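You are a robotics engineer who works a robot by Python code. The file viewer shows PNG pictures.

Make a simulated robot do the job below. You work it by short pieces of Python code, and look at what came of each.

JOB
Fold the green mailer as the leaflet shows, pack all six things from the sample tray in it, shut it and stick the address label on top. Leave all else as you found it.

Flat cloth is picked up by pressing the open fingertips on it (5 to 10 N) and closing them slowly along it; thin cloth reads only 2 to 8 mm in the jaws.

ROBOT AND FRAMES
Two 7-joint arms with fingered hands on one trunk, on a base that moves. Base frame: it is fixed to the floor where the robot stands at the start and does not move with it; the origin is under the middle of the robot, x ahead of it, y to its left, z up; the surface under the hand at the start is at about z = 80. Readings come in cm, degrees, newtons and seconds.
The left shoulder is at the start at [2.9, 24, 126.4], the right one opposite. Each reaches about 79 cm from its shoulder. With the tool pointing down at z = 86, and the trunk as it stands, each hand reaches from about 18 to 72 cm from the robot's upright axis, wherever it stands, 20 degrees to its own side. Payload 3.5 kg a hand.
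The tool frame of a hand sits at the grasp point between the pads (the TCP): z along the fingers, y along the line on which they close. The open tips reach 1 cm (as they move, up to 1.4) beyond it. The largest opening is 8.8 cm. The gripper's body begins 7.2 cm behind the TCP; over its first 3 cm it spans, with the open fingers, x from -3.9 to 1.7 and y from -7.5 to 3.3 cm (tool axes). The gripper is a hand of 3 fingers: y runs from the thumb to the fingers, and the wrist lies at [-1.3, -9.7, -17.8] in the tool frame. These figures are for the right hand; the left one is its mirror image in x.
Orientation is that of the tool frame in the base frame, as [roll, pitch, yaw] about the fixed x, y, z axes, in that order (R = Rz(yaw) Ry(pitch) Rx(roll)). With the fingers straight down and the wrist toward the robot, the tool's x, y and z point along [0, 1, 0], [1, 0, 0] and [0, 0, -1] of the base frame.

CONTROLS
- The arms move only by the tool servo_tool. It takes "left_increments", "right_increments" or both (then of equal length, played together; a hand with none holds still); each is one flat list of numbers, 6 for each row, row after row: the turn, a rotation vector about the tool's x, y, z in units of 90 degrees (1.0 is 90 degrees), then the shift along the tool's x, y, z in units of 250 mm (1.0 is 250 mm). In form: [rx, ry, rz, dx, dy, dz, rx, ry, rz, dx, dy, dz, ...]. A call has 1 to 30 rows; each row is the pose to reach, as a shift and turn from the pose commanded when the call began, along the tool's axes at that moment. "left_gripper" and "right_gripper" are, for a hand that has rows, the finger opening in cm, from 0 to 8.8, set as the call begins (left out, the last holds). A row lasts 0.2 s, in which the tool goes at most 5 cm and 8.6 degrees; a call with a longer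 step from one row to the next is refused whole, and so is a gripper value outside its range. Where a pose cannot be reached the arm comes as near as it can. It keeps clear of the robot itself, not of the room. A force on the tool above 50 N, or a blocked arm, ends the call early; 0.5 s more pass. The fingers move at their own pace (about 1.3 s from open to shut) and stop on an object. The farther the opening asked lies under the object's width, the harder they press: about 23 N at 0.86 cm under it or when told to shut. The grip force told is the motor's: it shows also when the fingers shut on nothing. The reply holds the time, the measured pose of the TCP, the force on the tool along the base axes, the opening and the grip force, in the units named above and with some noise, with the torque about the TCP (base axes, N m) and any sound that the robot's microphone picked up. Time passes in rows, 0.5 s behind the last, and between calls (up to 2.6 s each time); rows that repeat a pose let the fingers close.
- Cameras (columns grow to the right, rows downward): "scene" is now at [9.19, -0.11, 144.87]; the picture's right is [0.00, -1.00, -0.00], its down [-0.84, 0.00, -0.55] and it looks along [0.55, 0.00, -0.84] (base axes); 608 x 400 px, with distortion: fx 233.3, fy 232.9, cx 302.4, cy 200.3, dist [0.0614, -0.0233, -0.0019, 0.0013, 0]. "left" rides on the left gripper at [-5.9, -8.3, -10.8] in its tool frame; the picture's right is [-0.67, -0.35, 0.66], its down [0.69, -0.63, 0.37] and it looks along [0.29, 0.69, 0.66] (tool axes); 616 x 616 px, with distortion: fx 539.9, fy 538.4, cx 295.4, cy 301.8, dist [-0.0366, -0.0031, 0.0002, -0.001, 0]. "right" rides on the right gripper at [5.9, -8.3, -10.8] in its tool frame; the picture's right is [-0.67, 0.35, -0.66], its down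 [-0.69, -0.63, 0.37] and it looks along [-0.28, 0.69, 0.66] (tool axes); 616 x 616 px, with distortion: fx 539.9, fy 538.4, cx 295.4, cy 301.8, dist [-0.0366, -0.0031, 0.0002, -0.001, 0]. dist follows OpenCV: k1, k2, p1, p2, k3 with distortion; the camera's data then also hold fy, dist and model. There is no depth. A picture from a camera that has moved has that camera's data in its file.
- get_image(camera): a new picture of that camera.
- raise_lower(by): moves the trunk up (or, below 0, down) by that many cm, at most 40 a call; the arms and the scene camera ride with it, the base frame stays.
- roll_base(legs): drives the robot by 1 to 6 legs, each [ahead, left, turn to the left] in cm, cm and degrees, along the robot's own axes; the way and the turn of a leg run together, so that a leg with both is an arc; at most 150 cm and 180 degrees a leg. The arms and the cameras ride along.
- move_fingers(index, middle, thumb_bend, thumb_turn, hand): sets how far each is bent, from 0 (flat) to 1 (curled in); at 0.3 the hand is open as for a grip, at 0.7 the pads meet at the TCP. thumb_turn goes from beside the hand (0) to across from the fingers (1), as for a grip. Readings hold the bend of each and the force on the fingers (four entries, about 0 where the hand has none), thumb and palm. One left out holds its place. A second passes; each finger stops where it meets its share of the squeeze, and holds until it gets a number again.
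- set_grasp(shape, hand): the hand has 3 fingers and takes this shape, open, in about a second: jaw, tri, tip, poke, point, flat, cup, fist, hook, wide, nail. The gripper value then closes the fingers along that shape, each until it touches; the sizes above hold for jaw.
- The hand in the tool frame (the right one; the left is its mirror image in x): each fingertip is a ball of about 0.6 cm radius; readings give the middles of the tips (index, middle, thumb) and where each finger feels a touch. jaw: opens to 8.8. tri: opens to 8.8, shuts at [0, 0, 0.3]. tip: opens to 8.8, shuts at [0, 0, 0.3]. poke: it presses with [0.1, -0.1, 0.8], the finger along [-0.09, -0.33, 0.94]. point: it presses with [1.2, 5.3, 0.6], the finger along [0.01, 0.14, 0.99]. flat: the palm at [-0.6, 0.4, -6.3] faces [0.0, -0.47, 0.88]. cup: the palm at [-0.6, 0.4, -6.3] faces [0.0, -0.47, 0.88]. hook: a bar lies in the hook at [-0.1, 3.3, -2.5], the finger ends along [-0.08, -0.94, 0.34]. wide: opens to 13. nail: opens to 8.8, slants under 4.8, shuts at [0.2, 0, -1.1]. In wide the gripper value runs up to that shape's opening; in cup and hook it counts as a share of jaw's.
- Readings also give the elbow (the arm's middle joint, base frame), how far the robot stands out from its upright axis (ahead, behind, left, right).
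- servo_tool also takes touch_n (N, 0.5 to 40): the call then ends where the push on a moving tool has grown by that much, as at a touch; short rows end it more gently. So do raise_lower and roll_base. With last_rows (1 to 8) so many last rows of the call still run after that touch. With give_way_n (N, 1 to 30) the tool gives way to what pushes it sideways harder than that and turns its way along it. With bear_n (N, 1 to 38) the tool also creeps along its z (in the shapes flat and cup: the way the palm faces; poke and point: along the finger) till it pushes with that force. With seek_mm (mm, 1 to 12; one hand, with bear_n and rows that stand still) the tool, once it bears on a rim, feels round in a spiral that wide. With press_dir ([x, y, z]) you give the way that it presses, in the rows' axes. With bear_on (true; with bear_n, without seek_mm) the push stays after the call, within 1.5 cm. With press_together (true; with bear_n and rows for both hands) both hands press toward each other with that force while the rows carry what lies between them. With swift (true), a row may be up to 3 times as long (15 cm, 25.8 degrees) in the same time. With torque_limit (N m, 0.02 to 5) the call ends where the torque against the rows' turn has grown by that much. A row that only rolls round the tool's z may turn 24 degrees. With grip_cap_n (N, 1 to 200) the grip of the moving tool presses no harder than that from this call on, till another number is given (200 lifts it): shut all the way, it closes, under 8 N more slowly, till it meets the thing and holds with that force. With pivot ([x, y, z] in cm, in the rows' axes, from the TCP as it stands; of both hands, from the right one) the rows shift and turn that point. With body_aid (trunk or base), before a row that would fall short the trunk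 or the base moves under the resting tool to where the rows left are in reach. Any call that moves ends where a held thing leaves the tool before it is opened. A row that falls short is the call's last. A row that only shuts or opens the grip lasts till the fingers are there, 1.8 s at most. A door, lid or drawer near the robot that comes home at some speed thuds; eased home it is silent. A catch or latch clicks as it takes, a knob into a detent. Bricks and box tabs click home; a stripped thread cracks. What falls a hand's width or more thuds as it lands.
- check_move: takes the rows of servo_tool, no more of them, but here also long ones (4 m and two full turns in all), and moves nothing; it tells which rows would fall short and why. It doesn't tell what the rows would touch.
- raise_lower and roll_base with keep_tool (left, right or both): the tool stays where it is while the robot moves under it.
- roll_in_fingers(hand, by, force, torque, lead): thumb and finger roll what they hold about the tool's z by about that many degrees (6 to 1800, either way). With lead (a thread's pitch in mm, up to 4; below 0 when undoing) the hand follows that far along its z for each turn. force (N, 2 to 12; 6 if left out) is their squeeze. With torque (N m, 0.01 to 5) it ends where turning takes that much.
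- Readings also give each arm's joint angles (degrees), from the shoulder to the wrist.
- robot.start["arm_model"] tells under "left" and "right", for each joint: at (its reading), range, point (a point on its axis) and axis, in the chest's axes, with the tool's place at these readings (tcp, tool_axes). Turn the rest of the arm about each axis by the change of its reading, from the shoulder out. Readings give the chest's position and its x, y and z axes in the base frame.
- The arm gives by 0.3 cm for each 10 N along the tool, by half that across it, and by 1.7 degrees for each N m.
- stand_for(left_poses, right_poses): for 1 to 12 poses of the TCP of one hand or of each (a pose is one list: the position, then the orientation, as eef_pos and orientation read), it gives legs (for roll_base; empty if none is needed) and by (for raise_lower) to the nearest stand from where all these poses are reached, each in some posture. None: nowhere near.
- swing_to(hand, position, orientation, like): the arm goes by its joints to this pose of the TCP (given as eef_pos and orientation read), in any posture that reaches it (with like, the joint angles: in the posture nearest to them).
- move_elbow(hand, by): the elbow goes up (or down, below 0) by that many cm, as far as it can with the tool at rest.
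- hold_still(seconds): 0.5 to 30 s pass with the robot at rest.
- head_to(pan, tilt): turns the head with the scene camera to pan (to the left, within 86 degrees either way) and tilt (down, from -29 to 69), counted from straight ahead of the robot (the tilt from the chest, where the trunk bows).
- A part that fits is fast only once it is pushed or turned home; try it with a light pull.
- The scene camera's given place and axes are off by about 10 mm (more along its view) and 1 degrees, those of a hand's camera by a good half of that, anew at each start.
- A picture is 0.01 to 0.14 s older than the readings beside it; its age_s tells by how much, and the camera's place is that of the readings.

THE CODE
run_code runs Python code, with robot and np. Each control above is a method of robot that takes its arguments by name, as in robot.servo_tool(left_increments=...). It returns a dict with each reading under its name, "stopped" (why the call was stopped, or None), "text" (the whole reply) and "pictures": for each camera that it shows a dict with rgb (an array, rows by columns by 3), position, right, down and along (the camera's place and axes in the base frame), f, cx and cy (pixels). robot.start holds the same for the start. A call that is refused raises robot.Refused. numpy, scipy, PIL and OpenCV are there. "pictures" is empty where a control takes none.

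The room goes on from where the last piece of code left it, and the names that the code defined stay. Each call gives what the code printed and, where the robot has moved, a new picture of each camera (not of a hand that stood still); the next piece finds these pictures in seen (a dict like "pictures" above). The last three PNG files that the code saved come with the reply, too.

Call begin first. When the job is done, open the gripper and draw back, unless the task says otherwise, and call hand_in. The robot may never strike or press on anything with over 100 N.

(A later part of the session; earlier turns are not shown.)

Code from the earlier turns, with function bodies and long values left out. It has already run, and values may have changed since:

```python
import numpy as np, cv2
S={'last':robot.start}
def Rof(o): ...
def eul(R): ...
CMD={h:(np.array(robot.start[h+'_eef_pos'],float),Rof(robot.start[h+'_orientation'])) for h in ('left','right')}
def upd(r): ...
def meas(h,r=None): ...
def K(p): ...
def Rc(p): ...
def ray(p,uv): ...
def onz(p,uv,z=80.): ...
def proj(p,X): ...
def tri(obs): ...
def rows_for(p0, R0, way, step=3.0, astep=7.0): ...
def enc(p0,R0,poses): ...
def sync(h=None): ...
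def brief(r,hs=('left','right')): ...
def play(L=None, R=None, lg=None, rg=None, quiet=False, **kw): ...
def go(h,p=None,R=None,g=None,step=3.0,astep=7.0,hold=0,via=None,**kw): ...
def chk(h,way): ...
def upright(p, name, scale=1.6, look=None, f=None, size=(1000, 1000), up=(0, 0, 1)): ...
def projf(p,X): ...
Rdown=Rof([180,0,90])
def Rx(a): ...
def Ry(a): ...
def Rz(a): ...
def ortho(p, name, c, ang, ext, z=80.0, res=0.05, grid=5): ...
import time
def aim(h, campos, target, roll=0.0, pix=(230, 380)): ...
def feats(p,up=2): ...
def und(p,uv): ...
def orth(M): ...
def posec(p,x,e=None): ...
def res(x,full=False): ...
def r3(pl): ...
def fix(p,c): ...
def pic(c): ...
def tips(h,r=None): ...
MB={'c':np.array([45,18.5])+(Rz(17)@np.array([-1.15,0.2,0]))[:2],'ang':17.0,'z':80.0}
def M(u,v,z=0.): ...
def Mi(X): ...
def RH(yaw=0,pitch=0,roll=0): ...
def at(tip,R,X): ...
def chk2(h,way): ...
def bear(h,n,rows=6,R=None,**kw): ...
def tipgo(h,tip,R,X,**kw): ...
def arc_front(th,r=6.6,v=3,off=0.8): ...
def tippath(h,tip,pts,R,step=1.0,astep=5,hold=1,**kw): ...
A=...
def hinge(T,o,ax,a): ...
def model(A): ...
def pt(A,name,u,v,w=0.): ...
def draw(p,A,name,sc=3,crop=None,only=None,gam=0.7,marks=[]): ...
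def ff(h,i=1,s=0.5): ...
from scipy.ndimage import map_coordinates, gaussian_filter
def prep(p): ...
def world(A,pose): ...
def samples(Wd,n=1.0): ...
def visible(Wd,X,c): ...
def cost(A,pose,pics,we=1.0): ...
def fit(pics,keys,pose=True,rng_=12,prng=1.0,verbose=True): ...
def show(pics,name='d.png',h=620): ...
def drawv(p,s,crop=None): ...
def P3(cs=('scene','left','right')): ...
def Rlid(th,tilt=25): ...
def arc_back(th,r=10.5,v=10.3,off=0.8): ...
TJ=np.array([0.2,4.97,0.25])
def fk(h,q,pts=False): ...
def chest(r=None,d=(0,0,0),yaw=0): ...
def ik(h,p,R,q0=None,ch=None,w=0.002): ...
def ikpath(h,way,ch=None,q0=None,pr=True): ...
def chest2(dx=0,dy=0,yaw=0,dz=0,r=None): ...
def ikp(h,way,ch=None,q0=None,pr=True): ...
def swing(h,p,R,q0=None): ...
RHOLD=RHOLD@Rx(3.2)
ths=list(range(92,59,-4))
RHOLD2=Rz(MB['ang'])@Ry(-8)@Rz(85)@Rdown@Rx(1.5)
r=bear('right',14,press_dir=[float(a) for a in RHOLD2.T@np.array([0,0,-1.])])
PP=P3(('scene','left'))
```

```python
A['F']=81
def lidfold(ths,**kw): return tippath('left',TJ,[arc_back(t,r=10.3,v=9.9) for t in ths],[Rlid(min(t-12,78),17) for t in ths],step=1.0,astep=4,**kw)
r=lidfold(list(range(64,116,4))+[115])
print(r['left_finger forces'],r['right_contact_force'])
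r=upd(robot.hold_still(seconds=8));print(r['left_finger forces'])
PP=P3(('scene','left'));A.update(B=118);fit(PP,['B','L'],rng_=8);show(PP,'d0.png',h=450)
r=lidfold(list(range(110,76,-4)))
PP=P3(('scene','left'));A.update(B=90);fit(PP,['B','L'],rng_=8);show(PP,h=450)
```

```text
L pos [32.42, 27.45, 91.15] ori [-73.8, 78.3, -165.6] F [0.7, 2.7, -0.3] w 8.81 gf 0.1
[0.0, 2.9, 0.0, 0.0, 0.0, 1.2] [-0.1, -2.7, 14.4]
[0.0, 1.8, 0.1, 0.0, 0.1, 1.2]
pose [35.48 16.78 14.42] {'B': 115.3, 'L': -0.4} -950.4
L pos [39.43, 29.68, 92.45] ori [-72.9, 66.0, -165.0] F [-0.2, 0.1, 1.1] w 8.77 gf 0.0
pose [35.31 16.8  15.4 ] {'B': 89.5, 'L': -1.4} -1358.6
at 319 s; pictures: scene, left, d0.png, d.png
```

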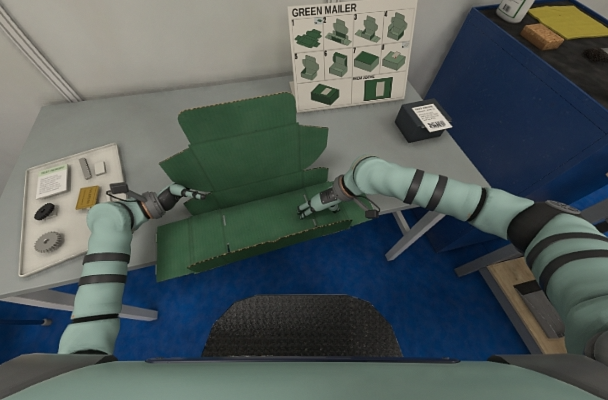

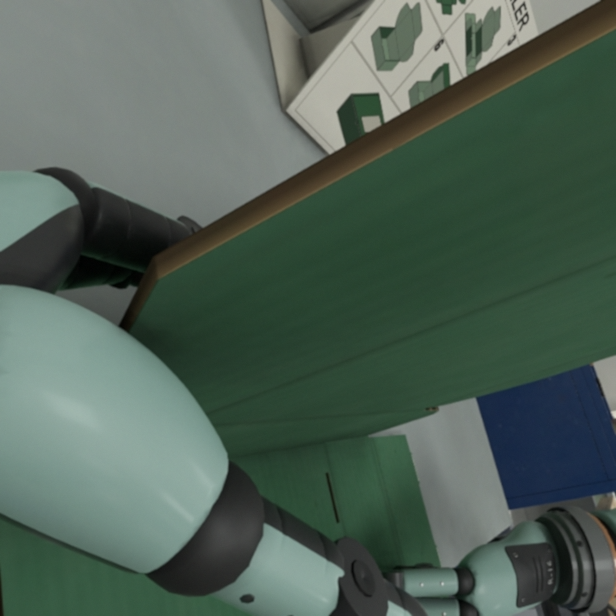

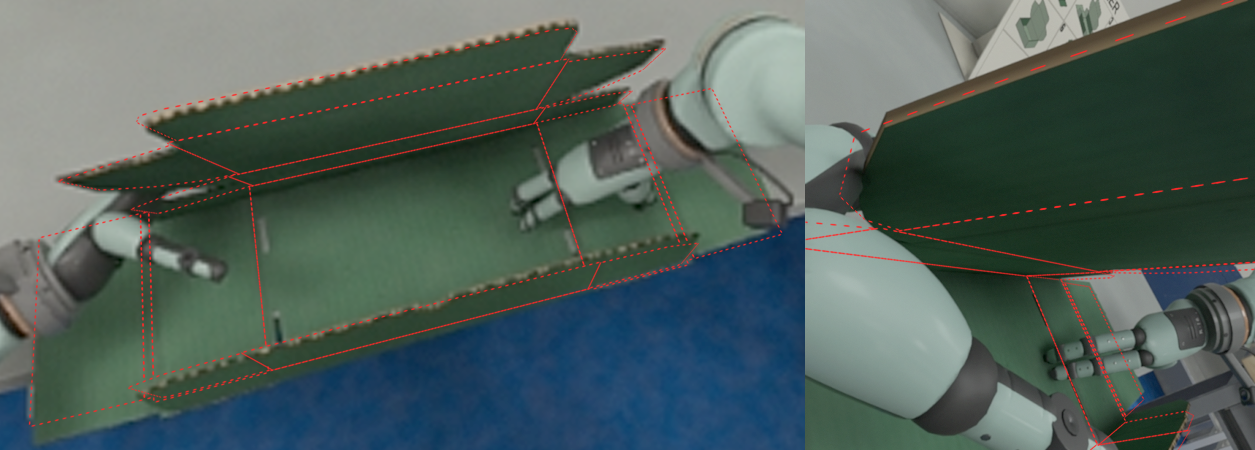

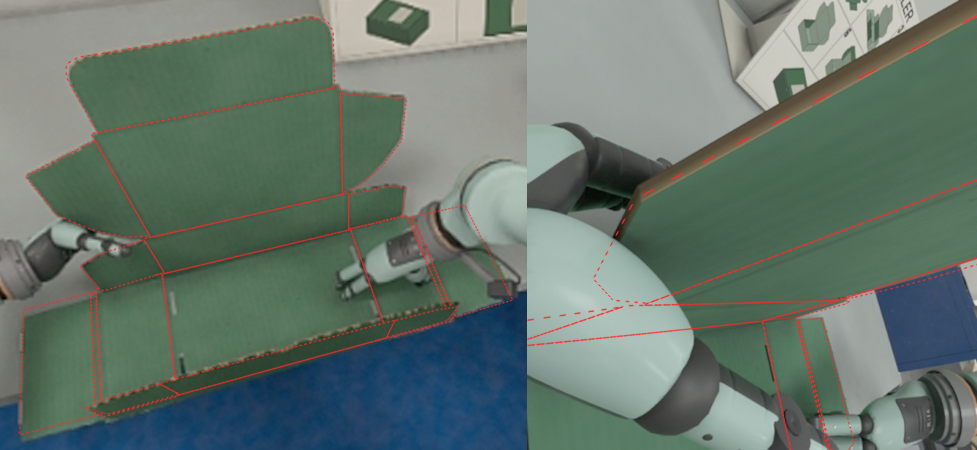

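```python
r=go('left',CMD['left'][0]+Rz(MB['ang'])@np.array([0,14,2]),step=2)
r=go('left',M(2,34,20),RH(-50,0))
def prep2(p):
    prep(p)
    if 'tan' not in p:
        f=p['rgb'].astype(np.float32)+8
        p['tan']=gaussian_filter(np.clip(np.log(f[...,0]/f[...,1])+0.30,0,0.45)*np.clip(np.log(f[...,0]/f[...,2])*5,0,1),0.8 if p['f']<300 else 1.5)
    return p
def cost(A,pose,pics,we=1.0):
    Wd=world(A,pose);X,D,Kk=samples(Wd);tot=0
    for p in pics:
        prep2(p);H,W=p['g'].shape;m=np.zeros((H*2,W*2),np.uint8)
        for k,P in Wd.items():
            PP=(P[:,None]+(np.roll(P,-1,0)-P)[:,None]*np.arange(4)[None,:,None]/4).reshape(-1,3)
            uv=projf(p,PP); uv=uv[(uv[:,0]!=-100)]
            if len(uv)>2: cv2.fillPoly(m,[np.round(((uv+0.5)*2-0.5)*16).astype(np.int32)],255,cv2.LINE_8,4)
        m=cv2.resize(m,(W,H),interpolation=cv2.INTER_AREA).astype(np.float32)/255.
        dist=np.linalg.norm(np.array([pose[0],pose[1],84])-p['position']);px=p['f']/dist
        tot+=float((m*(p['b']-p['g'])).sum())/px**2*min(1,px/4)
        uv=projf(p,X);u2=projf(p,X+D*0.1);t=u2-uv;ln=np.linalg.norm(t,axis=1)+1e-9;t/=ln[:,None]
        ok=(uv[:,0]>1)&(uv[:,0]<W-2)&(uv[:,1]>1)&(uv[:,1]<H-2); ok[ok]=visible(Wd,X[ok],p['position'])
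        co=[uv[ok,1],uv[ok,0]]
        e=np.sqrt(sum((map_coordinates(p['gx'][i],co,order=1)*t[ok,1]-map_coordinates(p['gy'][i],co,order=1)*t[ok,0])**2 for i in range(3)))
        tot-=we*(np.minimum(e,0.12).sum()*2+map_coordinates(p['tan'],co,order=1).sum()*2)*min(1,px/4)
    return tot
def fit(pics,keys,pose=True,rng_=6,prng=0.5,it=10,pop=36,verbose=True):
    x=np.array(([*MB['c'],MB['ang']] if pose else [])+[A[k] for k in keys],float);n0=3 if pose else 0
    sg=np.array(([prng,prng,prng*2] if pose else [])+[rng_]*len(keys),float)
    def f(x): return cost(dict(A,**dict(zip(keys,x[n0:]))),list(x[:3]) if pose else [*MB['c'],MB['ang']],pics)
    g=np.random.default_rng(1);best=f(x);C=np.diag(sg**2);mu=x.copy()
    if pose:
        for i in range(it):
            Z=g.multivariate_normal(mu,C,pop);c=np.array([f(z) for z in Z]);o=np.argsort(c)[:pop//4]
            if c[o[0]]<best:best=c[o[0]];x=Z[o[0]].copy()
            w=np.log(len(o)+.5)-np.log(np.arange(1,len(o)+1));w/=w.sum();d=Z[o]-mu
            C=0.5*C+0.5*(d.T*w)@d*0.8;mu=w@Z[o]
    for sc_ in (2,0.6,0.2):
        for i in range(len(x)):
            if i<n0 and sc_>1: continue
            b0=x[i]
            for d in np.linspace(-1,1,13 if i>=n0 else 5)*sg[i]*sc_:
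                z=x.copy();z[i]=b0+d;c=f(z)
                if c<best:best=c;x=z
    if pose: MB['c']=x[:2].copy();MB['ang']=float(x[2])
    A.update(dict(zip(keys,x[n0:])))
    if verbose: print('pose',np.round([*MB['c'],MB['ang']],2),{k:round(float(A[k]),1) for k in keys},round(best,1))
A.update(eBl=0,Dl=0)
PP=P3();t0=time.time();fit(PP,['B','L','F']);fit(PP,['eBl','Dl','T','eFl','eFr','eBr','Dr'],pose=False);print(time.time()-t0);show(PP,h=520)
```

```text
L pos [35.65, 43.25, 94.17] ori [-73.0, 66.0, -165.3] F [-0.2, 0.0, 0.0] w 8.77 gf 0.0
L pos [28.17, 50.04, 100.11] ori [180.0, -0.2, 55.8] F [-0.6, 0.8, 0.2] w 8.77 gf 0.1
pose [34.91 16.62 16.91] {'B': 86.7, 'L': 0.7, 'F': 86.6} -2644.0
pose [34.91 16.62 16.91] {'eBl': 0.0, 'Dl': -1.2, 'T': 0.8, 'eFl': 0.2, 'eFr': -0.2, 'eBr': 0.8, 'Dr': 2.2} -2650.4
23.37777829170227
at 328 s; pictures: scene, left, d.png
```

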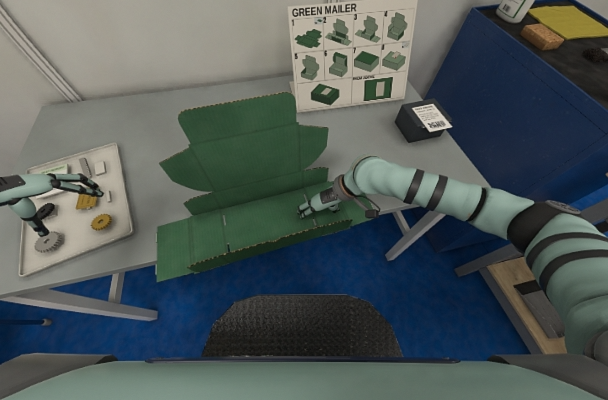

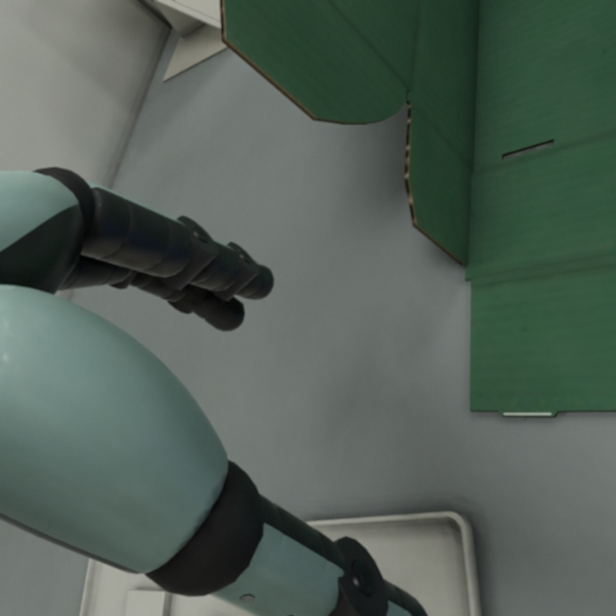

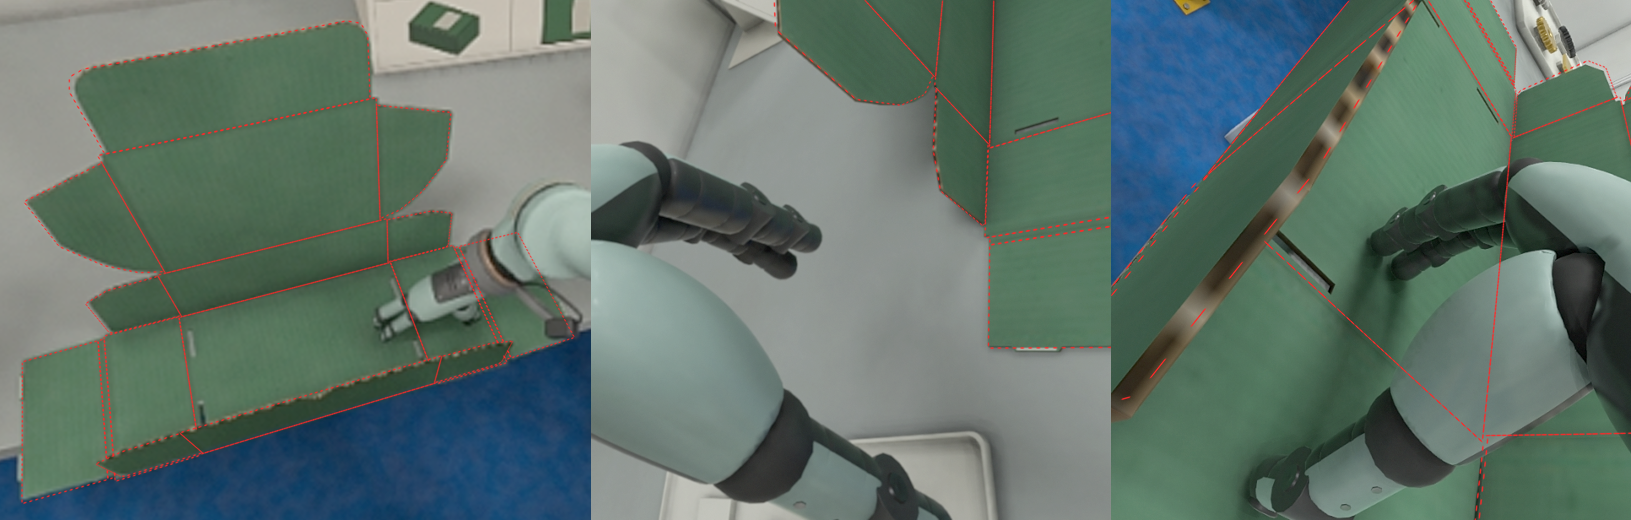

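```python
A.update(eBl=0,Dl=0,T=0,eFl=0,eFr=0,eBr=0,Dr=0)
r=go('right',CMD['right'][0]+[0,0,2.0],quiet=True)
RHOLD3=Rz(MB['ang'])@Rz(85)@Rdown@Rx(0.0)
r=go('right',M(0.5,-1,3.3),RHOLD3,step=2)
r=go('right',M(0.5,-1,1.4),RHOLD3,step=0.6)
r=bear('right',14)
print(Mi(tips('right')),r['right_finger forces'])
r=upd(robot.set_grasp(shape='flat',hand='left'))
r=upd(robot.move_fingers(index=0.0,middle=1.0,thumb_bend=0.7,thumb_turn=0.0,hand='left'))
r=upd(robot.hold_still(seconds=1.5))
print(r['left_fingertips'],r['left_bend'])
TI={'left':np.array(r['left_fingertips'][0])}
def arc_ear(th,side,fb,r=6.0,z=2.8,off=0.72):
    # side +1 left, -1 right ; fb +1 back, -1 front
    t=np.radians(th); return (fb*(8.3-r*np.sin(t)+off*np.cos(t)), side*(12.35+r*np.cos(t)+off*np.sin(t)), z)
def yaw_ear(th,side,fb): return -side*(np.interp(th,[0,115],[35,85]) if fb<0 else np.interp(th,[0,60,115],[92,85,70]))
for fb in (-1,1):
    way=[(at(TI['left'],RH(yaw_ear(0,1,fb)),M(*arc_ear(-20,1,fb,z=12))),RH(yaw_ear(0,1,fb)))]+[(at(TI['left'],RH(yaw_ear(t,1,fb)),M(*arc_ear(t,1,fb))),RH(yaw_ear(t,1,fb))) for t in (-20,0,40,80,115)]
    chk2('left',way); ikpath('left',way)
```

```text
R pos [35.56, 16.05, 82.66] ori [-178.8, -0.3, -167.5] F [0.4, 0.5, 0.1] w 8.54 gf 0.0
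R pos [35.5, 15.94, 81.13] ori [-179.9, 0.0, -167.5] F [-0.1, -2.9, 12.5] w 8.45 gf 0.0
R pos [35.49, 15.99, 81.17] ori [179.8, 0.1, -167.5] F [-1.6, -3.8, 13.9] w 8.54 gf 0.1
[[ 0.25  4.16  0.95]
 [ 1.64  4.15  0.95]
 [-0.02 -5.79  1.04]] [0.0, 14.2, 0.1, 0.0, 0.0, 0.0]
[[-1.06, 8.12, -1.98], [0.78, -1.75, -2.5], [-7.78, 0.94, -4.98]] [0.0, 0.87, 0.76, 0.07]
left hand would fall short: row 1, 2, 3, 4 (row 1: joint 4 at its end (1 is at the shoulder); short by 15.4 cm and 10.0 degrees; another posture of the arm reaches the last pose; with body_aid the robot looks for a place from which the rows are in reach)
[-64  75   3 142  23  -8  38] err 4.5 17 elb [-35.  55.  41.] w5 [-21.  38.  22.] w6 [-19.  34.  18.]
[-53  20  -1 142  46 -54  -7] err 0.8 2 elb [-51.  40.  24.] w5 [-24.  31.  18.] w6 [-22.  29.  13.]
[-49  23   0 142  47 -59  -1] err 0.4 1 elb [-49.  41.  23.] w5 [-22.  31.  18.] w6 [-19.  29.  14.]
[-35  40   2 135  66 -63  -7] err 0.0 0 elb [-39.  47.  22.] w5 [-14.  33.  19.] w6 [-12.  30.  14.]
[-19  48  -3 125  82 -69 -17] err 0.0 0 elb [-30.  48.  21.] w5 [-6. 32. 19.] w6 [-5. 29. 14.]
[ -6  49 -10 119  92 -77 -25] err 0.0 0 elb [-24.  47.  20.] w5 [-2. 28. 19.] w6 [-2. 25. 14.]
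every row is in reach
[  20   37   16   91  120 -133  -20] err 0.0 0 elb [-13.  39.  18.] w5 [14. 35. 28.] w6 [14. 32. 23.]
[  18   28   19   81  103 -125  -39] err 0.0 0 elb [-15.  35.  15.] w5 [14. 35. 19.] w6 [14. 32. 14.]
[  14   28   19   86  105 -125  -38] err 0.0 0 elb [-16.  36.  15.] w5 [12. 36. 19.] w6 [12. 33. 14.]
[   5   24   20   99  103 -123  -31] err 0.0 0 elb [-22.  36.  13.] w5 [ 6. 35. 19.] w6 [ 7. 32. 14.]
[  -1   17   19  111   95 -119  -24] err 0.0 0 elb [-26.  34.  11.] w5 [ 2. 32. 19.] w6 [ 2. 29. 14.]
[  -3    9   16  118   82 -114  -18] err 0.0 0 elb [-29.  31.  10.] w5 [-1. 28. 19.] w6 [-0. 25. 14.]
at 339 s; pictures: scene, right
```

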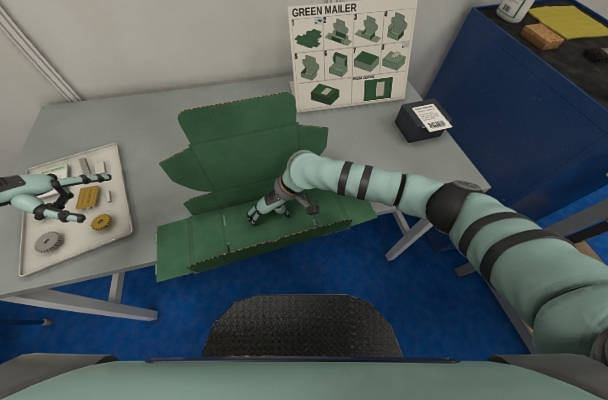

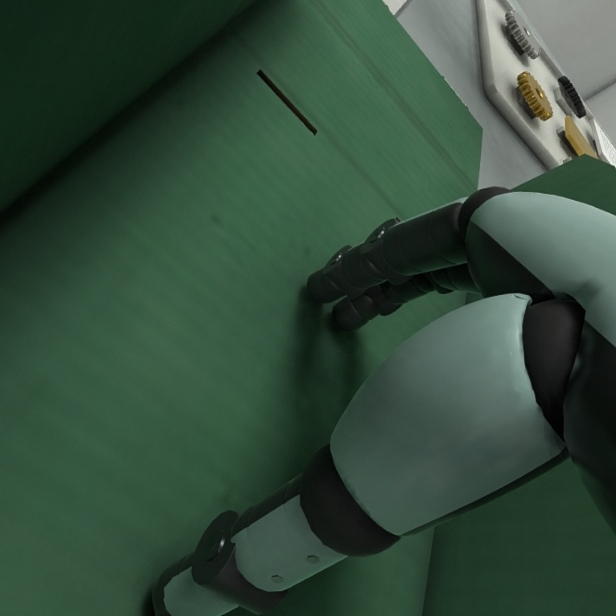

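```python
def onefinger(h):
    upd(robot.set_grasp(shape='flat',hand=h)); upd(robot.hold_still(seconds=1))
    upd(robot.move_fingers(middle=1.0,hand=h)); r=upd(robot.hold_still(seconds=1.5))
    TI[h]=np.array(r[h+'_fingertips'][0]); print(r[h+'_fingertips'],r[h+'_bend'])
onefinger('left')
def yaw_ear(th,side,fb): return -side*(np.interp(th,[0,115],[68,88]) if fb<0 else np.interp(th,[0,60,115],[92,85,72]))
def earpath(h,fb,ths,**kw):
    s=1 if h=='left' else -1
    return tippath(h,TI[h],[arc_ear(t,s,fb) for t in ths],[RH(yaw_ear(t,s,fb)) for t in ths],step=0.9,astep=5,**kw)
way=[(at(TI['left'],RH(yaw_ear(t,1,-1)),M(*arc_ear(t,1,-1))),RH(yaw_ear(t,1,-1))) for t in (-20,0,40,80,115)]
ikp('left',way)
r=tipgo('left',TI['left'],RH(-92),(11.5,25,7))
r=tipgo('left',TI['left'],RH(-92),arc_ear(-18,1,1),step=1.5,touch_n=3)
r=earpath('left',1,list(range(-10,113,6))+[112])
print(r['left_finger forces'],r['right_contact_force'])
r=upd(robot.hold_still(seconds=7));print(r['left_finger forces'])
PP=P3(('scene','left'));A.update(eBl=110);fit(PP,['eBl','B'],pose=False);show(PP,'d0.png',h=450)
```

```text
[[-1.06, 8.12, -1.98], [0.77, -1.76, -1.78], [-3.46, 4.65, -3.93]] [0.0, 0.84, 0.33, 0.15]
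[ -32    6   23  135   90 -108  -32] err 0.0 0 elb [-44.  33.  15.] w5 [-16.  35.  19.] w6 [-14.  32.  14.]
[ -29    8   24  132   92 -109  -30] err 0.0 0 elb [-42.  34.  14.] w5 [-14.  36.  19.] w6 [-12.  33.  14.]
[ -18   16   21  125   96 -112  -27] err 0.0 0 elb [-35.  36.  13.] w5 [-7. 35. 19.] w6 [-7. 32. 14.]
[ -10   19   16  119   96 -115  -26] err 0.0 0 elb [-30.  36.  12.] w5 [-3. 32. 19.] w6 [-2. 29. 14.]
[  -5   19   10  117   95 -117  -25] err 0.0 0 elb [-28.  35.  12.] w5 [-1. 28. 19.] w6 [-1. 25. 14.]
L pos [37.55, 51.96, 85.16] ori [179.9, 0.1, 15.2] F [-0.1, -1.3, 0.0] w 3.02 gf 0.0
L pos [38.96, 44.98, 80.84] ori [-180.0, 0.0, 15.2] F [-0.3, -0.5, 0.1] w 3.02 gf 0.2
L pos [30.59, 34.83, 80.95] ori [-179.9, -0.2, 34.5] F [0.5, 0.1, 0.1] w 3.02 gf 0.5
[0.8, 0.0, 0.0, 0.0, 0.1, 0.0] [-0.5, -2.0, 14.3]
[0.5, 0.1, 0.0, 0.0, 0.0, 0.0]
pose [34.91 16.62 16.91] {'eBl': 113.4, 'B': 87.5} -1870.5
at 361 s; pictures: scene, left, d0.png
```

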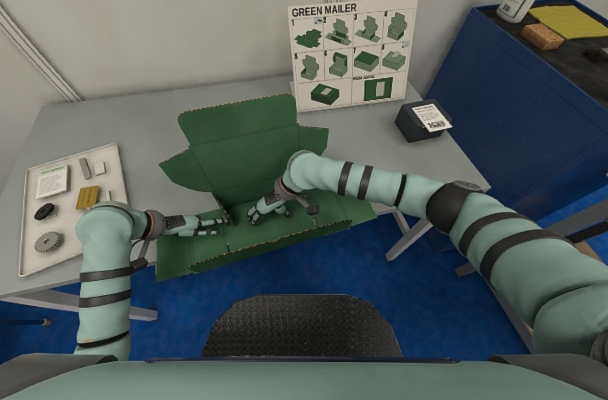

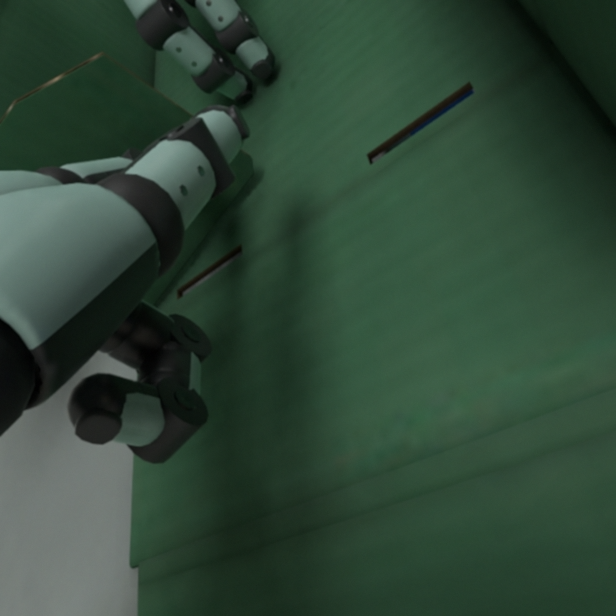

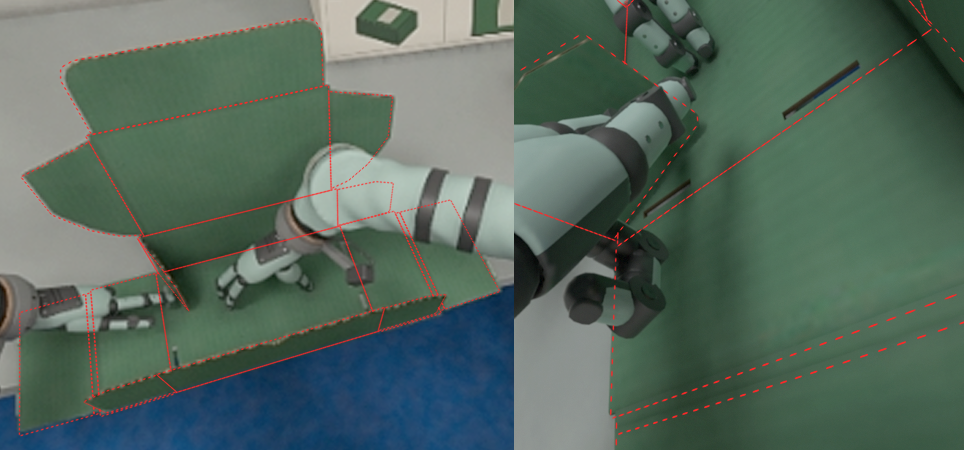

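```python
r=earpath('left',1,list(range(106,63,-7)),quiet=True)
r=tipgo('left',TI['left'],RH(-80),(3,24,5),quiet=True)
r=tipgo('left',TI['left'],RH(-70),(-3,25,7),quiet=True)
PP=P3(('scene','left'));A.update(eBl=85);fit(PP,['eBl','B'],pose=False)
r=tipgo('left',TI['left'],RH(-68),(-11.5,24,4))
r=tipgo('left',TI['left'],RH(-68),arc_ear(-18,1,-1),step=1.5,touch_n=3)
r=earpath('left',-1,list(range(-10,113,6))+[112])
print(r['left_finger forces'],r['right_contact_force'])
r=upd(robot.hold_still(seconds=7));print(r['left_finger forces'])
r=earpath('left',-1,list(range(106,63,-7)),quiet=True)
r=tipgo('left',TI['left'],RH(-75),(-1,22,10),quiet=True)
PP=P3(('scene','left'));A.update(eFl=85);fit(PP,['eBl','eFl','B','F']);show(PP,'d0.png',h=560)
```

```text
pose [34.91 16.62 16.91] {'eBl': 85.4, 'B': 87.5} -1907.6
L pos [12.59, 43.03, 82.09] ori [-179.9, 0.0, 39.1] F [-1.0, 0.6, 0.1] w 3.03 gf 0.0
L pos [15.08, 37.45, 80.96] ori [-179.8, 0.0, 39.1] F [-0.5, -0.2, -0.3] w 3.02 gf 0.1
L pos [27.66, 34.12, 80.96] ori [179.9, 0.2, 20.0] F [-0.2, 0.8, -0.8] w 3.0 gf 0.5
[0.9, 0.1, 0.0, 0.1, 0.0, 0.0] [1.0, -1.6, 14.8]
[0.6, 0.1, 0.0, 0.0, 0.1, 0.0]
pose [34.91 16.59 16.4 ] {'eBl': 87.0, 'eFl': 81.4, 'B': 87.5, 'F': 88.1} -2165.7
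at 384 s; pictures: scene, left, d0.png
```

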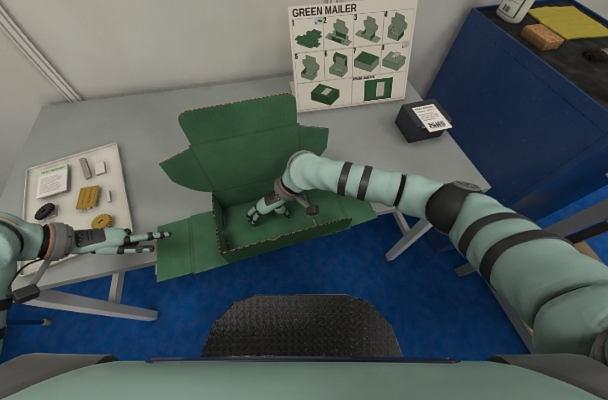

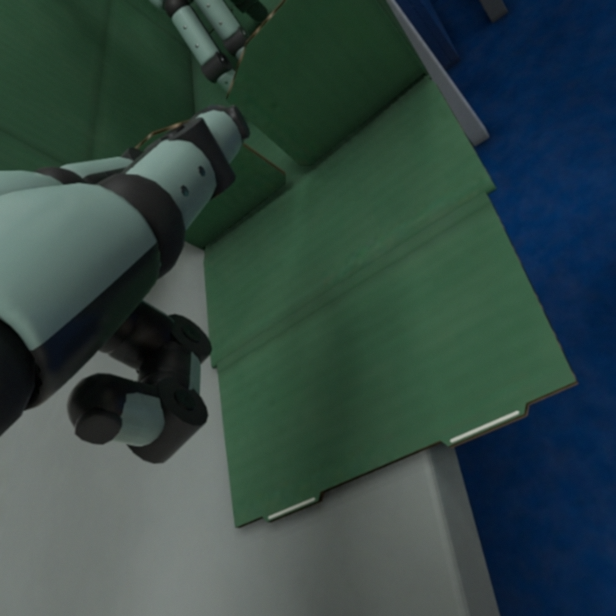

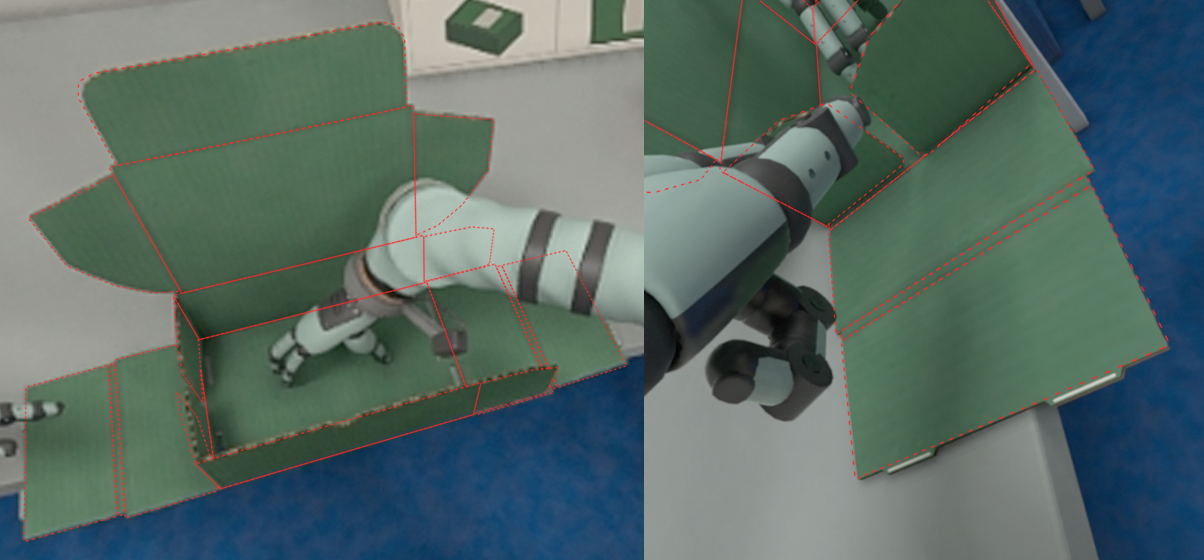

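```python
A.update(eBl=86,eFl=84,B=88.5)
r=go('right',M(-1,-2,13),RHOLD3,step=2,quiet=True)
r=go('right',M(-3,-38,16),RH(60),quiet=True)
r=go('left',M(0,34,16),RH(-70),quiet=True)
r=upd(robot.roll_base(legs=[[-3,0,16]])); print(r['stopped'],r['robot x, y, heading'],Mi([*r['robot x, y, heading'][:2],80])); sync()
upd(robot.set_grasp(shape='jaw',hand='left'));onefinger('right')
print(Mi(CMD['left'][0]),Mi(CMD['right'][0]),S['last']['left_joint angles'],S['last']['right_joint angles'])
RHL=RH(-85)
chk2('left',[(M(0,25,16),RHL),(M(0.5,2,14),RHL),(M(0.5,2,1),RHL)])
for fb in (-1,1):
    way=[(at(TI['right'],RH(yaw_ear(0,-1,fb)),M(*arc_ear(-20,-1,fb,z=8))),RH(yaw_ear(0,-1,fb)))]+[(at(TI['right'],RH(yaw_ear(t,-1,fb)),M(*arc_ear(t,-1,fb))),RH(yaw_ear(t,-1,fb))) for t in (-20,0,40,80,115)]
    chk2('right',way)
```

```text
None [-6.44, 7.64, 15.3] [-42.2   3.1   0. ]
[[1.01, 7.95, -1.9], [-0.78, -1.7, -2.18], [3.51, 4.7, -3.89]] [0.0, 0.85, 0.33, 0.14]
[-13.1   43.99  15.96] [  3.74 -25.67  16.37] [-18.0, 52.2, 34.7, 122.1, 124.8, -106.1, -11.0] [49.7, 74.6, -47.4, 97.7, 130.7, -73.2, -32.3]
every row is in reach
every row is in reach
every row is in reach
at 398 s; pictures: scene, right, left
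```

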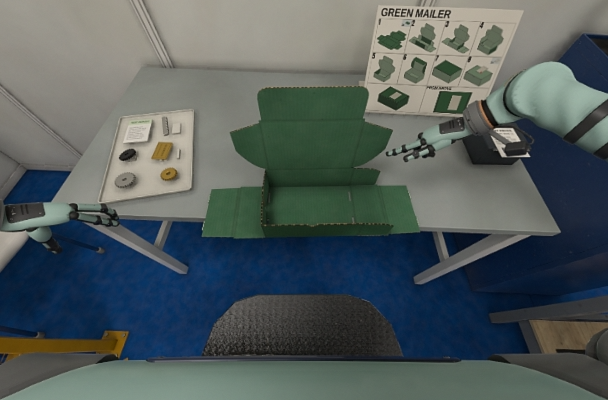

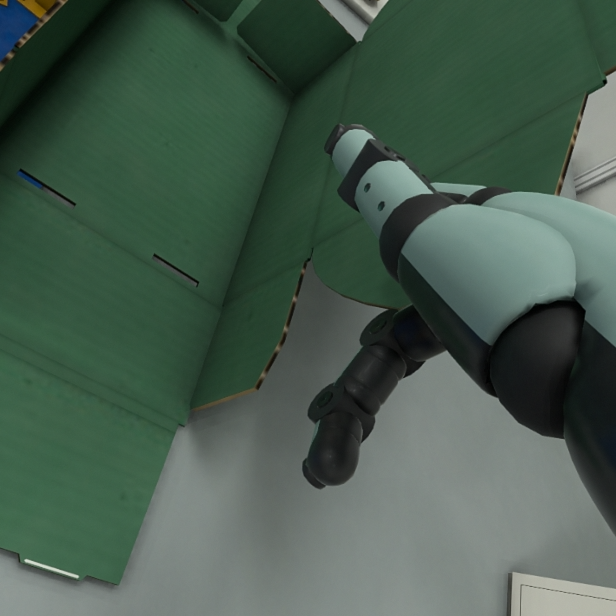

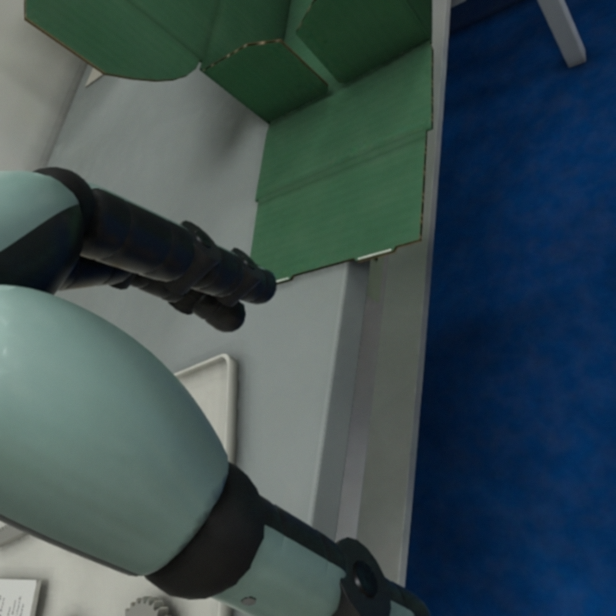

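```python
PP=P3();fit(PP,['eBl','eFl','B','F'],it=6)
RHL=RH(-85)@Rx(-1.0)
r=go('right',M(2,-36,12),RH(80),quiet=True)
r=go('left',M(-1,0,14),RHL,via=[(M(-3,25,15),RHL)],g=8.8,quiet=True)
r=go('left',M(0,0,3),RHL,step=2,quiet=True)
r=go('left',M(0,0,1.4),RHL,step=0.6,quiet=True)
r=bear('left',14);print(Mi(tips('left')),r['left_finger forces'])
r=tipgo('right',TI['right'],RH(92),(11.5,-25,6))
r=tipgo('right',TI['right'],RH(92),arc_ear(-18,-1,1),step=1.5,touch_n=3)
r=earpath('right',1,list(range(-10,113,6))+[112])
print(r['right_finger forces'],r['left_contact_force'])
r=upd(robot.hold_still(seconds=7));print(r['right_finger forces'])
r=earpath('right',1,list(range(106,63,-7)),quiet=True)
r=tipgo('right',TI['right'],RH(80),(3,-24,5),quiet=True)
r=tipgo('right',TI['right'],RH(70),(-3,-25,7),quiet=True)
r=tipgo('right',TI['right'],RH(68),(-11.5,-24,4))
r=tipgo('right',TI['right'],RH(68),arc_ear(-18,-1,-1),step=1.5,touch_n=3)
r=earpath('right',-1,list(range(-10,113,6))+[113])
print(r['right_finger forces'],r['left_contact_force'])
r=upd(robot.hold_still(seconds=7));print(r['right_finger forces'])
r=earpath('right',-1,list(range(106,63,-7)),quiet=True)
r=tipgo('right',TI['right'],RH(70),(0,-19,12),quiet=True)
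PP=P3(('scene','right'));A.update(eFr=85,eBr=85);fit(PP,['eBr','eFr','B','F']);show(PP,'d0.png',h=560)
```

```text
pose [35.12 16.61 16.63] {'eBl': 86.7, 'eFl': 86.6, 'B': 87.1, 'F': 88.7} -3329.1
L pos [35.2, 16.4, 81.06] ori [178.1, -0.4, 21.3] F [-1.5, 3.9, 16.3] w 8.12 gf 0.0
[[-0.02 -5.03  0.94]
 [ 1.26 -5.09  0.91]
 [-0.37  4.81  0.77]] [0.0, 13.6, 0.0, 0.1, 2.1, 0.0]
R pos [56.42, -11.84, 84.57] ori [179.8, -0.2, -161.8] F [-0.1, 0.0, 0.7] w 3.02 gf 0.1
  >> right hand out of reach, approached as far as the arm can: row 5 (row 5: the arm is stretched; short by 0.5 cm and 0.0 degrees)
R pos [54.01, -5.07, 81.29] ori [179.9, -0.3, -161.7] F [1.2, 0.1, 0.1] w 3.02 gf 0.1
R pos [41.4, -1.17, 81.13] ori [179.8, 0.0, 179.0] F [0.2, -1.8, 0.3] w 3.02 gf 0.4
[0.9, 0.0, 0.0, 0.0, 0.0, 0.0] [1.5, -1.7, 15.8]
[0.3, 0.0, 0.0, 0.1, 0.0, 0.0]
R pos [30.97, -17.86, 82.46] ori [179.8, 0.2, 174.5] F [0.0, 0.4, -0.2] w 3.04 gf 0.0
R pos [29.9, -11.69, 81.27] ori [179.9, 0.1, 174.1] F [-0.3, -0.3, -0.1] w 3.04 gf 0.1
R pos [38.57, -2.0, 81.11] ori [179.7, 0.2, -166.1] F [0.8, 0.4, 0.2] w 3.04 gf 0.3
[0.8, 0.1, 0.0, 0.0, 0.0, 0.0] [1.3, -0.2, 14.1]
[0.6, 0.0, 0.1, 0.1, 0.0, 0.0]
pose [35.29 16.39 16.61] {'eBr': 88.7, 'eFr': 87.7, 'B': 87.8, 'F': 87.7} -2044.6
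at 453 s; pictures: scene, right, left, d0.png
```

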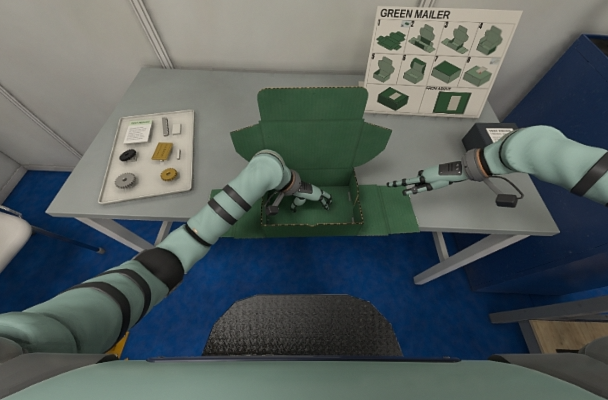

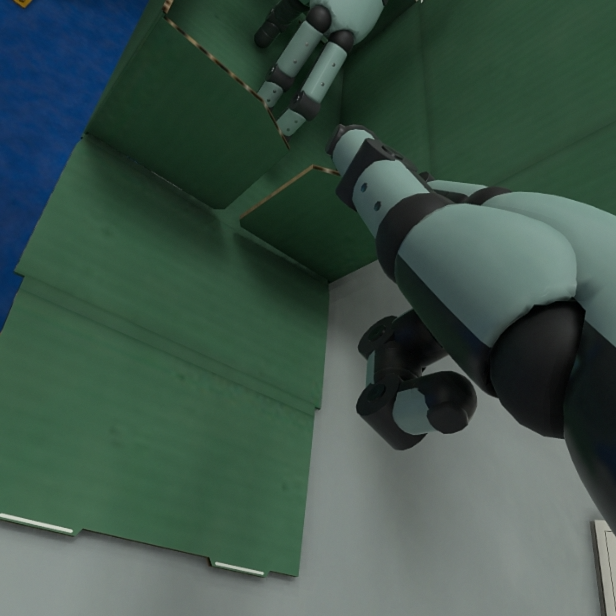

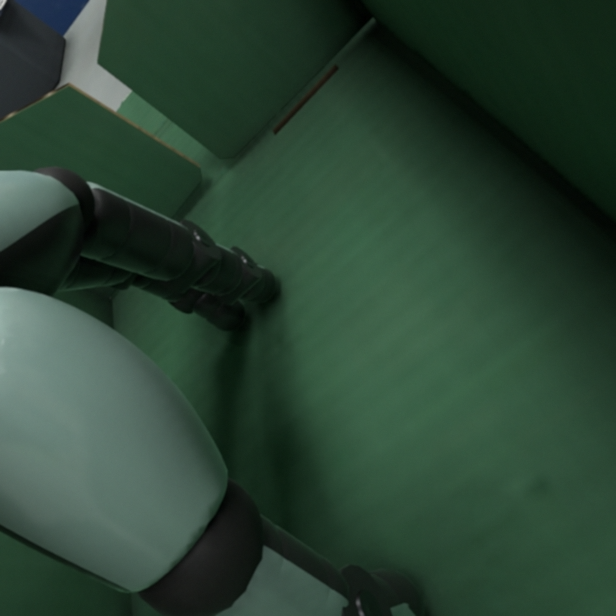

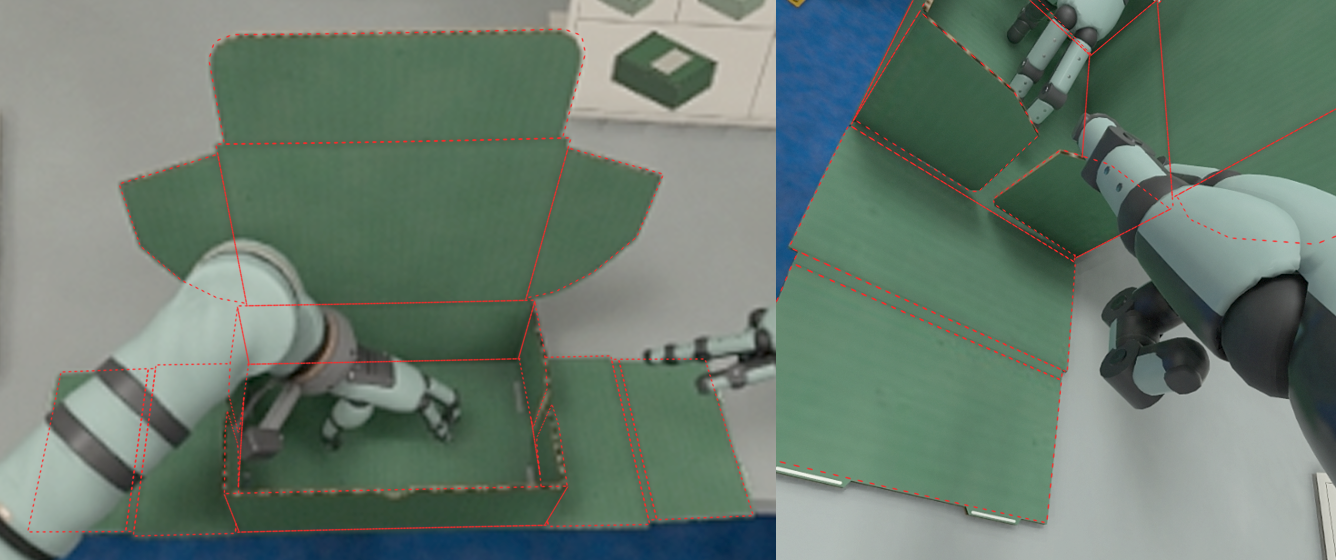

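```python
EDGE=(np.array([30.84,14.37]),14.0)
def uedge(v):
    n=np.array([np.cos(np.radians(EDGE[1])),np.sin(np.radians(EDGE[1]))]); p=M(0,v)[:2]; e=(M(1,v)-M(0,v))[:2]
    return ((EDGE[0]-p)@n)/(e@n)
print(uedge(-19),uedge(19))
def arc_side(th,s,u,r=6.6,off=0.75):
    t=np.radians(th); return (u,s*(12.65+r*np.cos(t)+off*np.sin(t)),0.15+r*np.sin(t)-off*np.cos(t))
def Rside(th,s): return Rz(MB['ang']-s*np.interp(th,[0,40,80],[42,42,75]))@Ry(np.interp(th,[0,40],[-10,0]))@Rdown
def uside(th): return np.interp(th,[0,30,75],[-7.1,-7.0,-2])
s=-1;h='right'
Q=Rside(0,s)
chk2(h,[(at(TI[h],Q,M(-12,s*24,8)),Q),(at(TI[h],Q,M(-11.5,s*21,-1.6)),Q),(at(TI[h],Q,M(-7.1,s*19.2,-1.6)),Q)]+[(at(TI[h],Rside(t,s),M(*arc_side(t,s,uside(t)))),Rside(t,s)) for t in (20,50,90)])
r=tipgo(h,TI[h],Q,(-12,s*24,6),quiet=True)
r=tipgo(h,TI[h],Q,(-11.5,s*21,-1.6),step=1.5,touch_n=4)
r=tipgo(h,TI[h],Q,(-7.15,s*19.2,-1.6),step=0.8,touch_n=4)
ths=list(range(0,46,5))
r=tippath(h,TI[h],[arc_side(t,s,uside(t)) for t in ths],[Rside(t,s) for t in ths],step=0.8)
print(Mi(tips(h))[0],r[h+'_finger forces'],r['left_contact_force'])
PP=P3(('scene','right'));A.update(Sr=45);fit(PP,['Sr','Rr'],pose=False);show(PP,'d0.png',h=450)
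```

```text
-5.676062629620802 -3.9442125500734186
every row is in reach
R pos [27.1, -13.95, 75.41] ori [169.8, -0.1, 147.9] F [0.1, 0.5, -0.1] w 3.06 gf 0.0
R pos [30.67, -11.14, 75.3] ori [169.8, 0.1, 148.1] F [-1.3, -0.3, -0.9] w 3.04 gf 0.7
R pos [32.38, -9.94, 82.61] ori [179.8, -0.3, 152.0] F [-0.3, -0.8, -1.5] w 3.06 gf 0.9
[ -5.39 -17.97   4.58] [1.3, 0.1, 0.1, 0.1, 0.1, 0.0] [0.2, -1.0, 12.7]
pose [35.29 16.39 16.61] {'Sr': 47.2, 'Rr': -4.8} -1405.9
at 467 s; pictures: scene, right, d0.png
```

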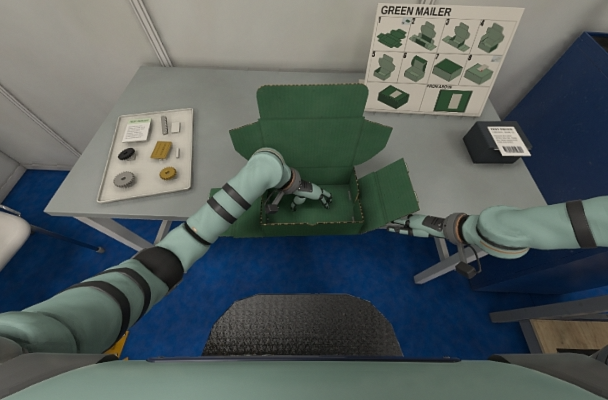

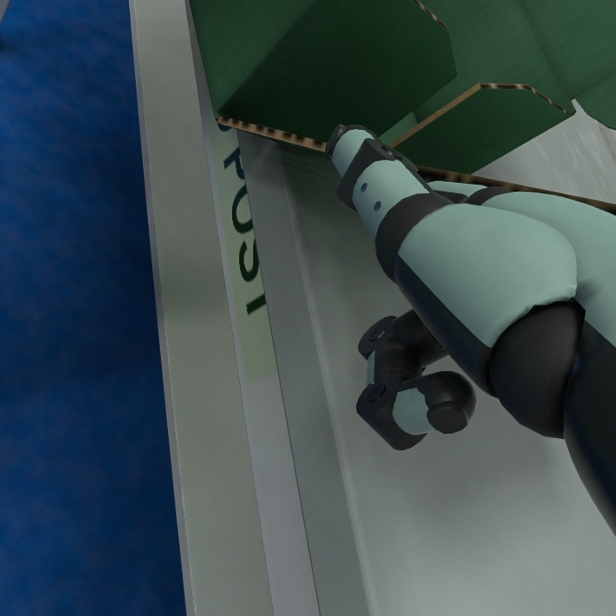

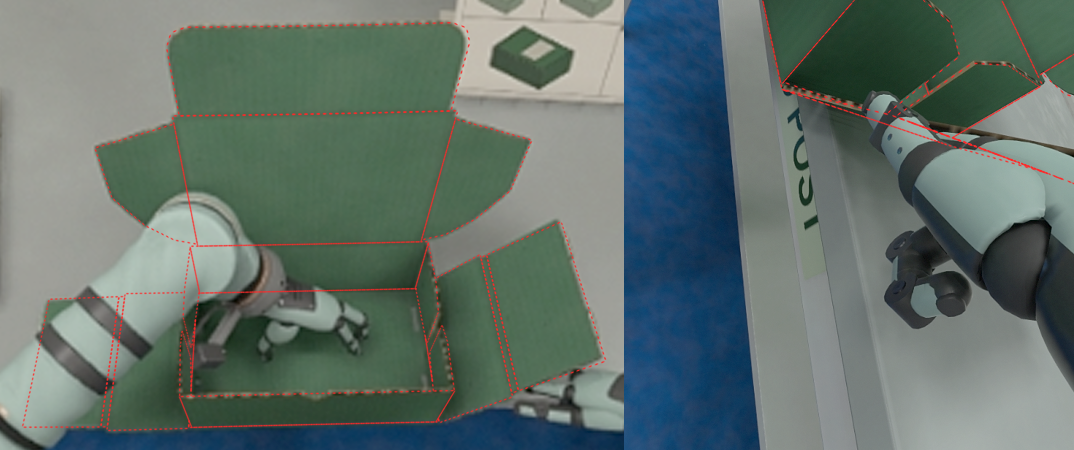

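```python
ths=list(range(50,86,5))+[88,89]
r=tippath(h,TI[h],[arc_side(t,s,uside(t)) for t in ths],[Rside(t,s) for t in ths],step=0.8)
print(Mi(tips(h))[0],r[h+'_finger forces'],r['left_contact_force'])
r=upd(robot.hold_still(seconds=6));print(r[h+'_finger forces'])
PP=P3();A.update(Sr=89,Rr=0);fit(PP,['Sr','Rr','B'],pose=False);show(PP,'d0.png',h=500)
```

```text
R pos [38.2, -5.4, 85.12] ori [-179.9, 0.3, -178.7] F [1.7, -0.8, -1.2] w 3.08 gf 1.5
[ -2.26 -13.74   7.07] [1.6, 0.0, 0.1, 0.1, 0.0, 0.0] [1.5, 1.1, 14.9]
[0.7, 0.1, 0.0, 0.0, 0.0, 0.0]
pose [35.29 16.39 16.61] {'Sr': 88.6, 'Rr': -1.6, 'B': 87.4} -1455.4
at 479 s; pictures: scene, right, d0.png
```

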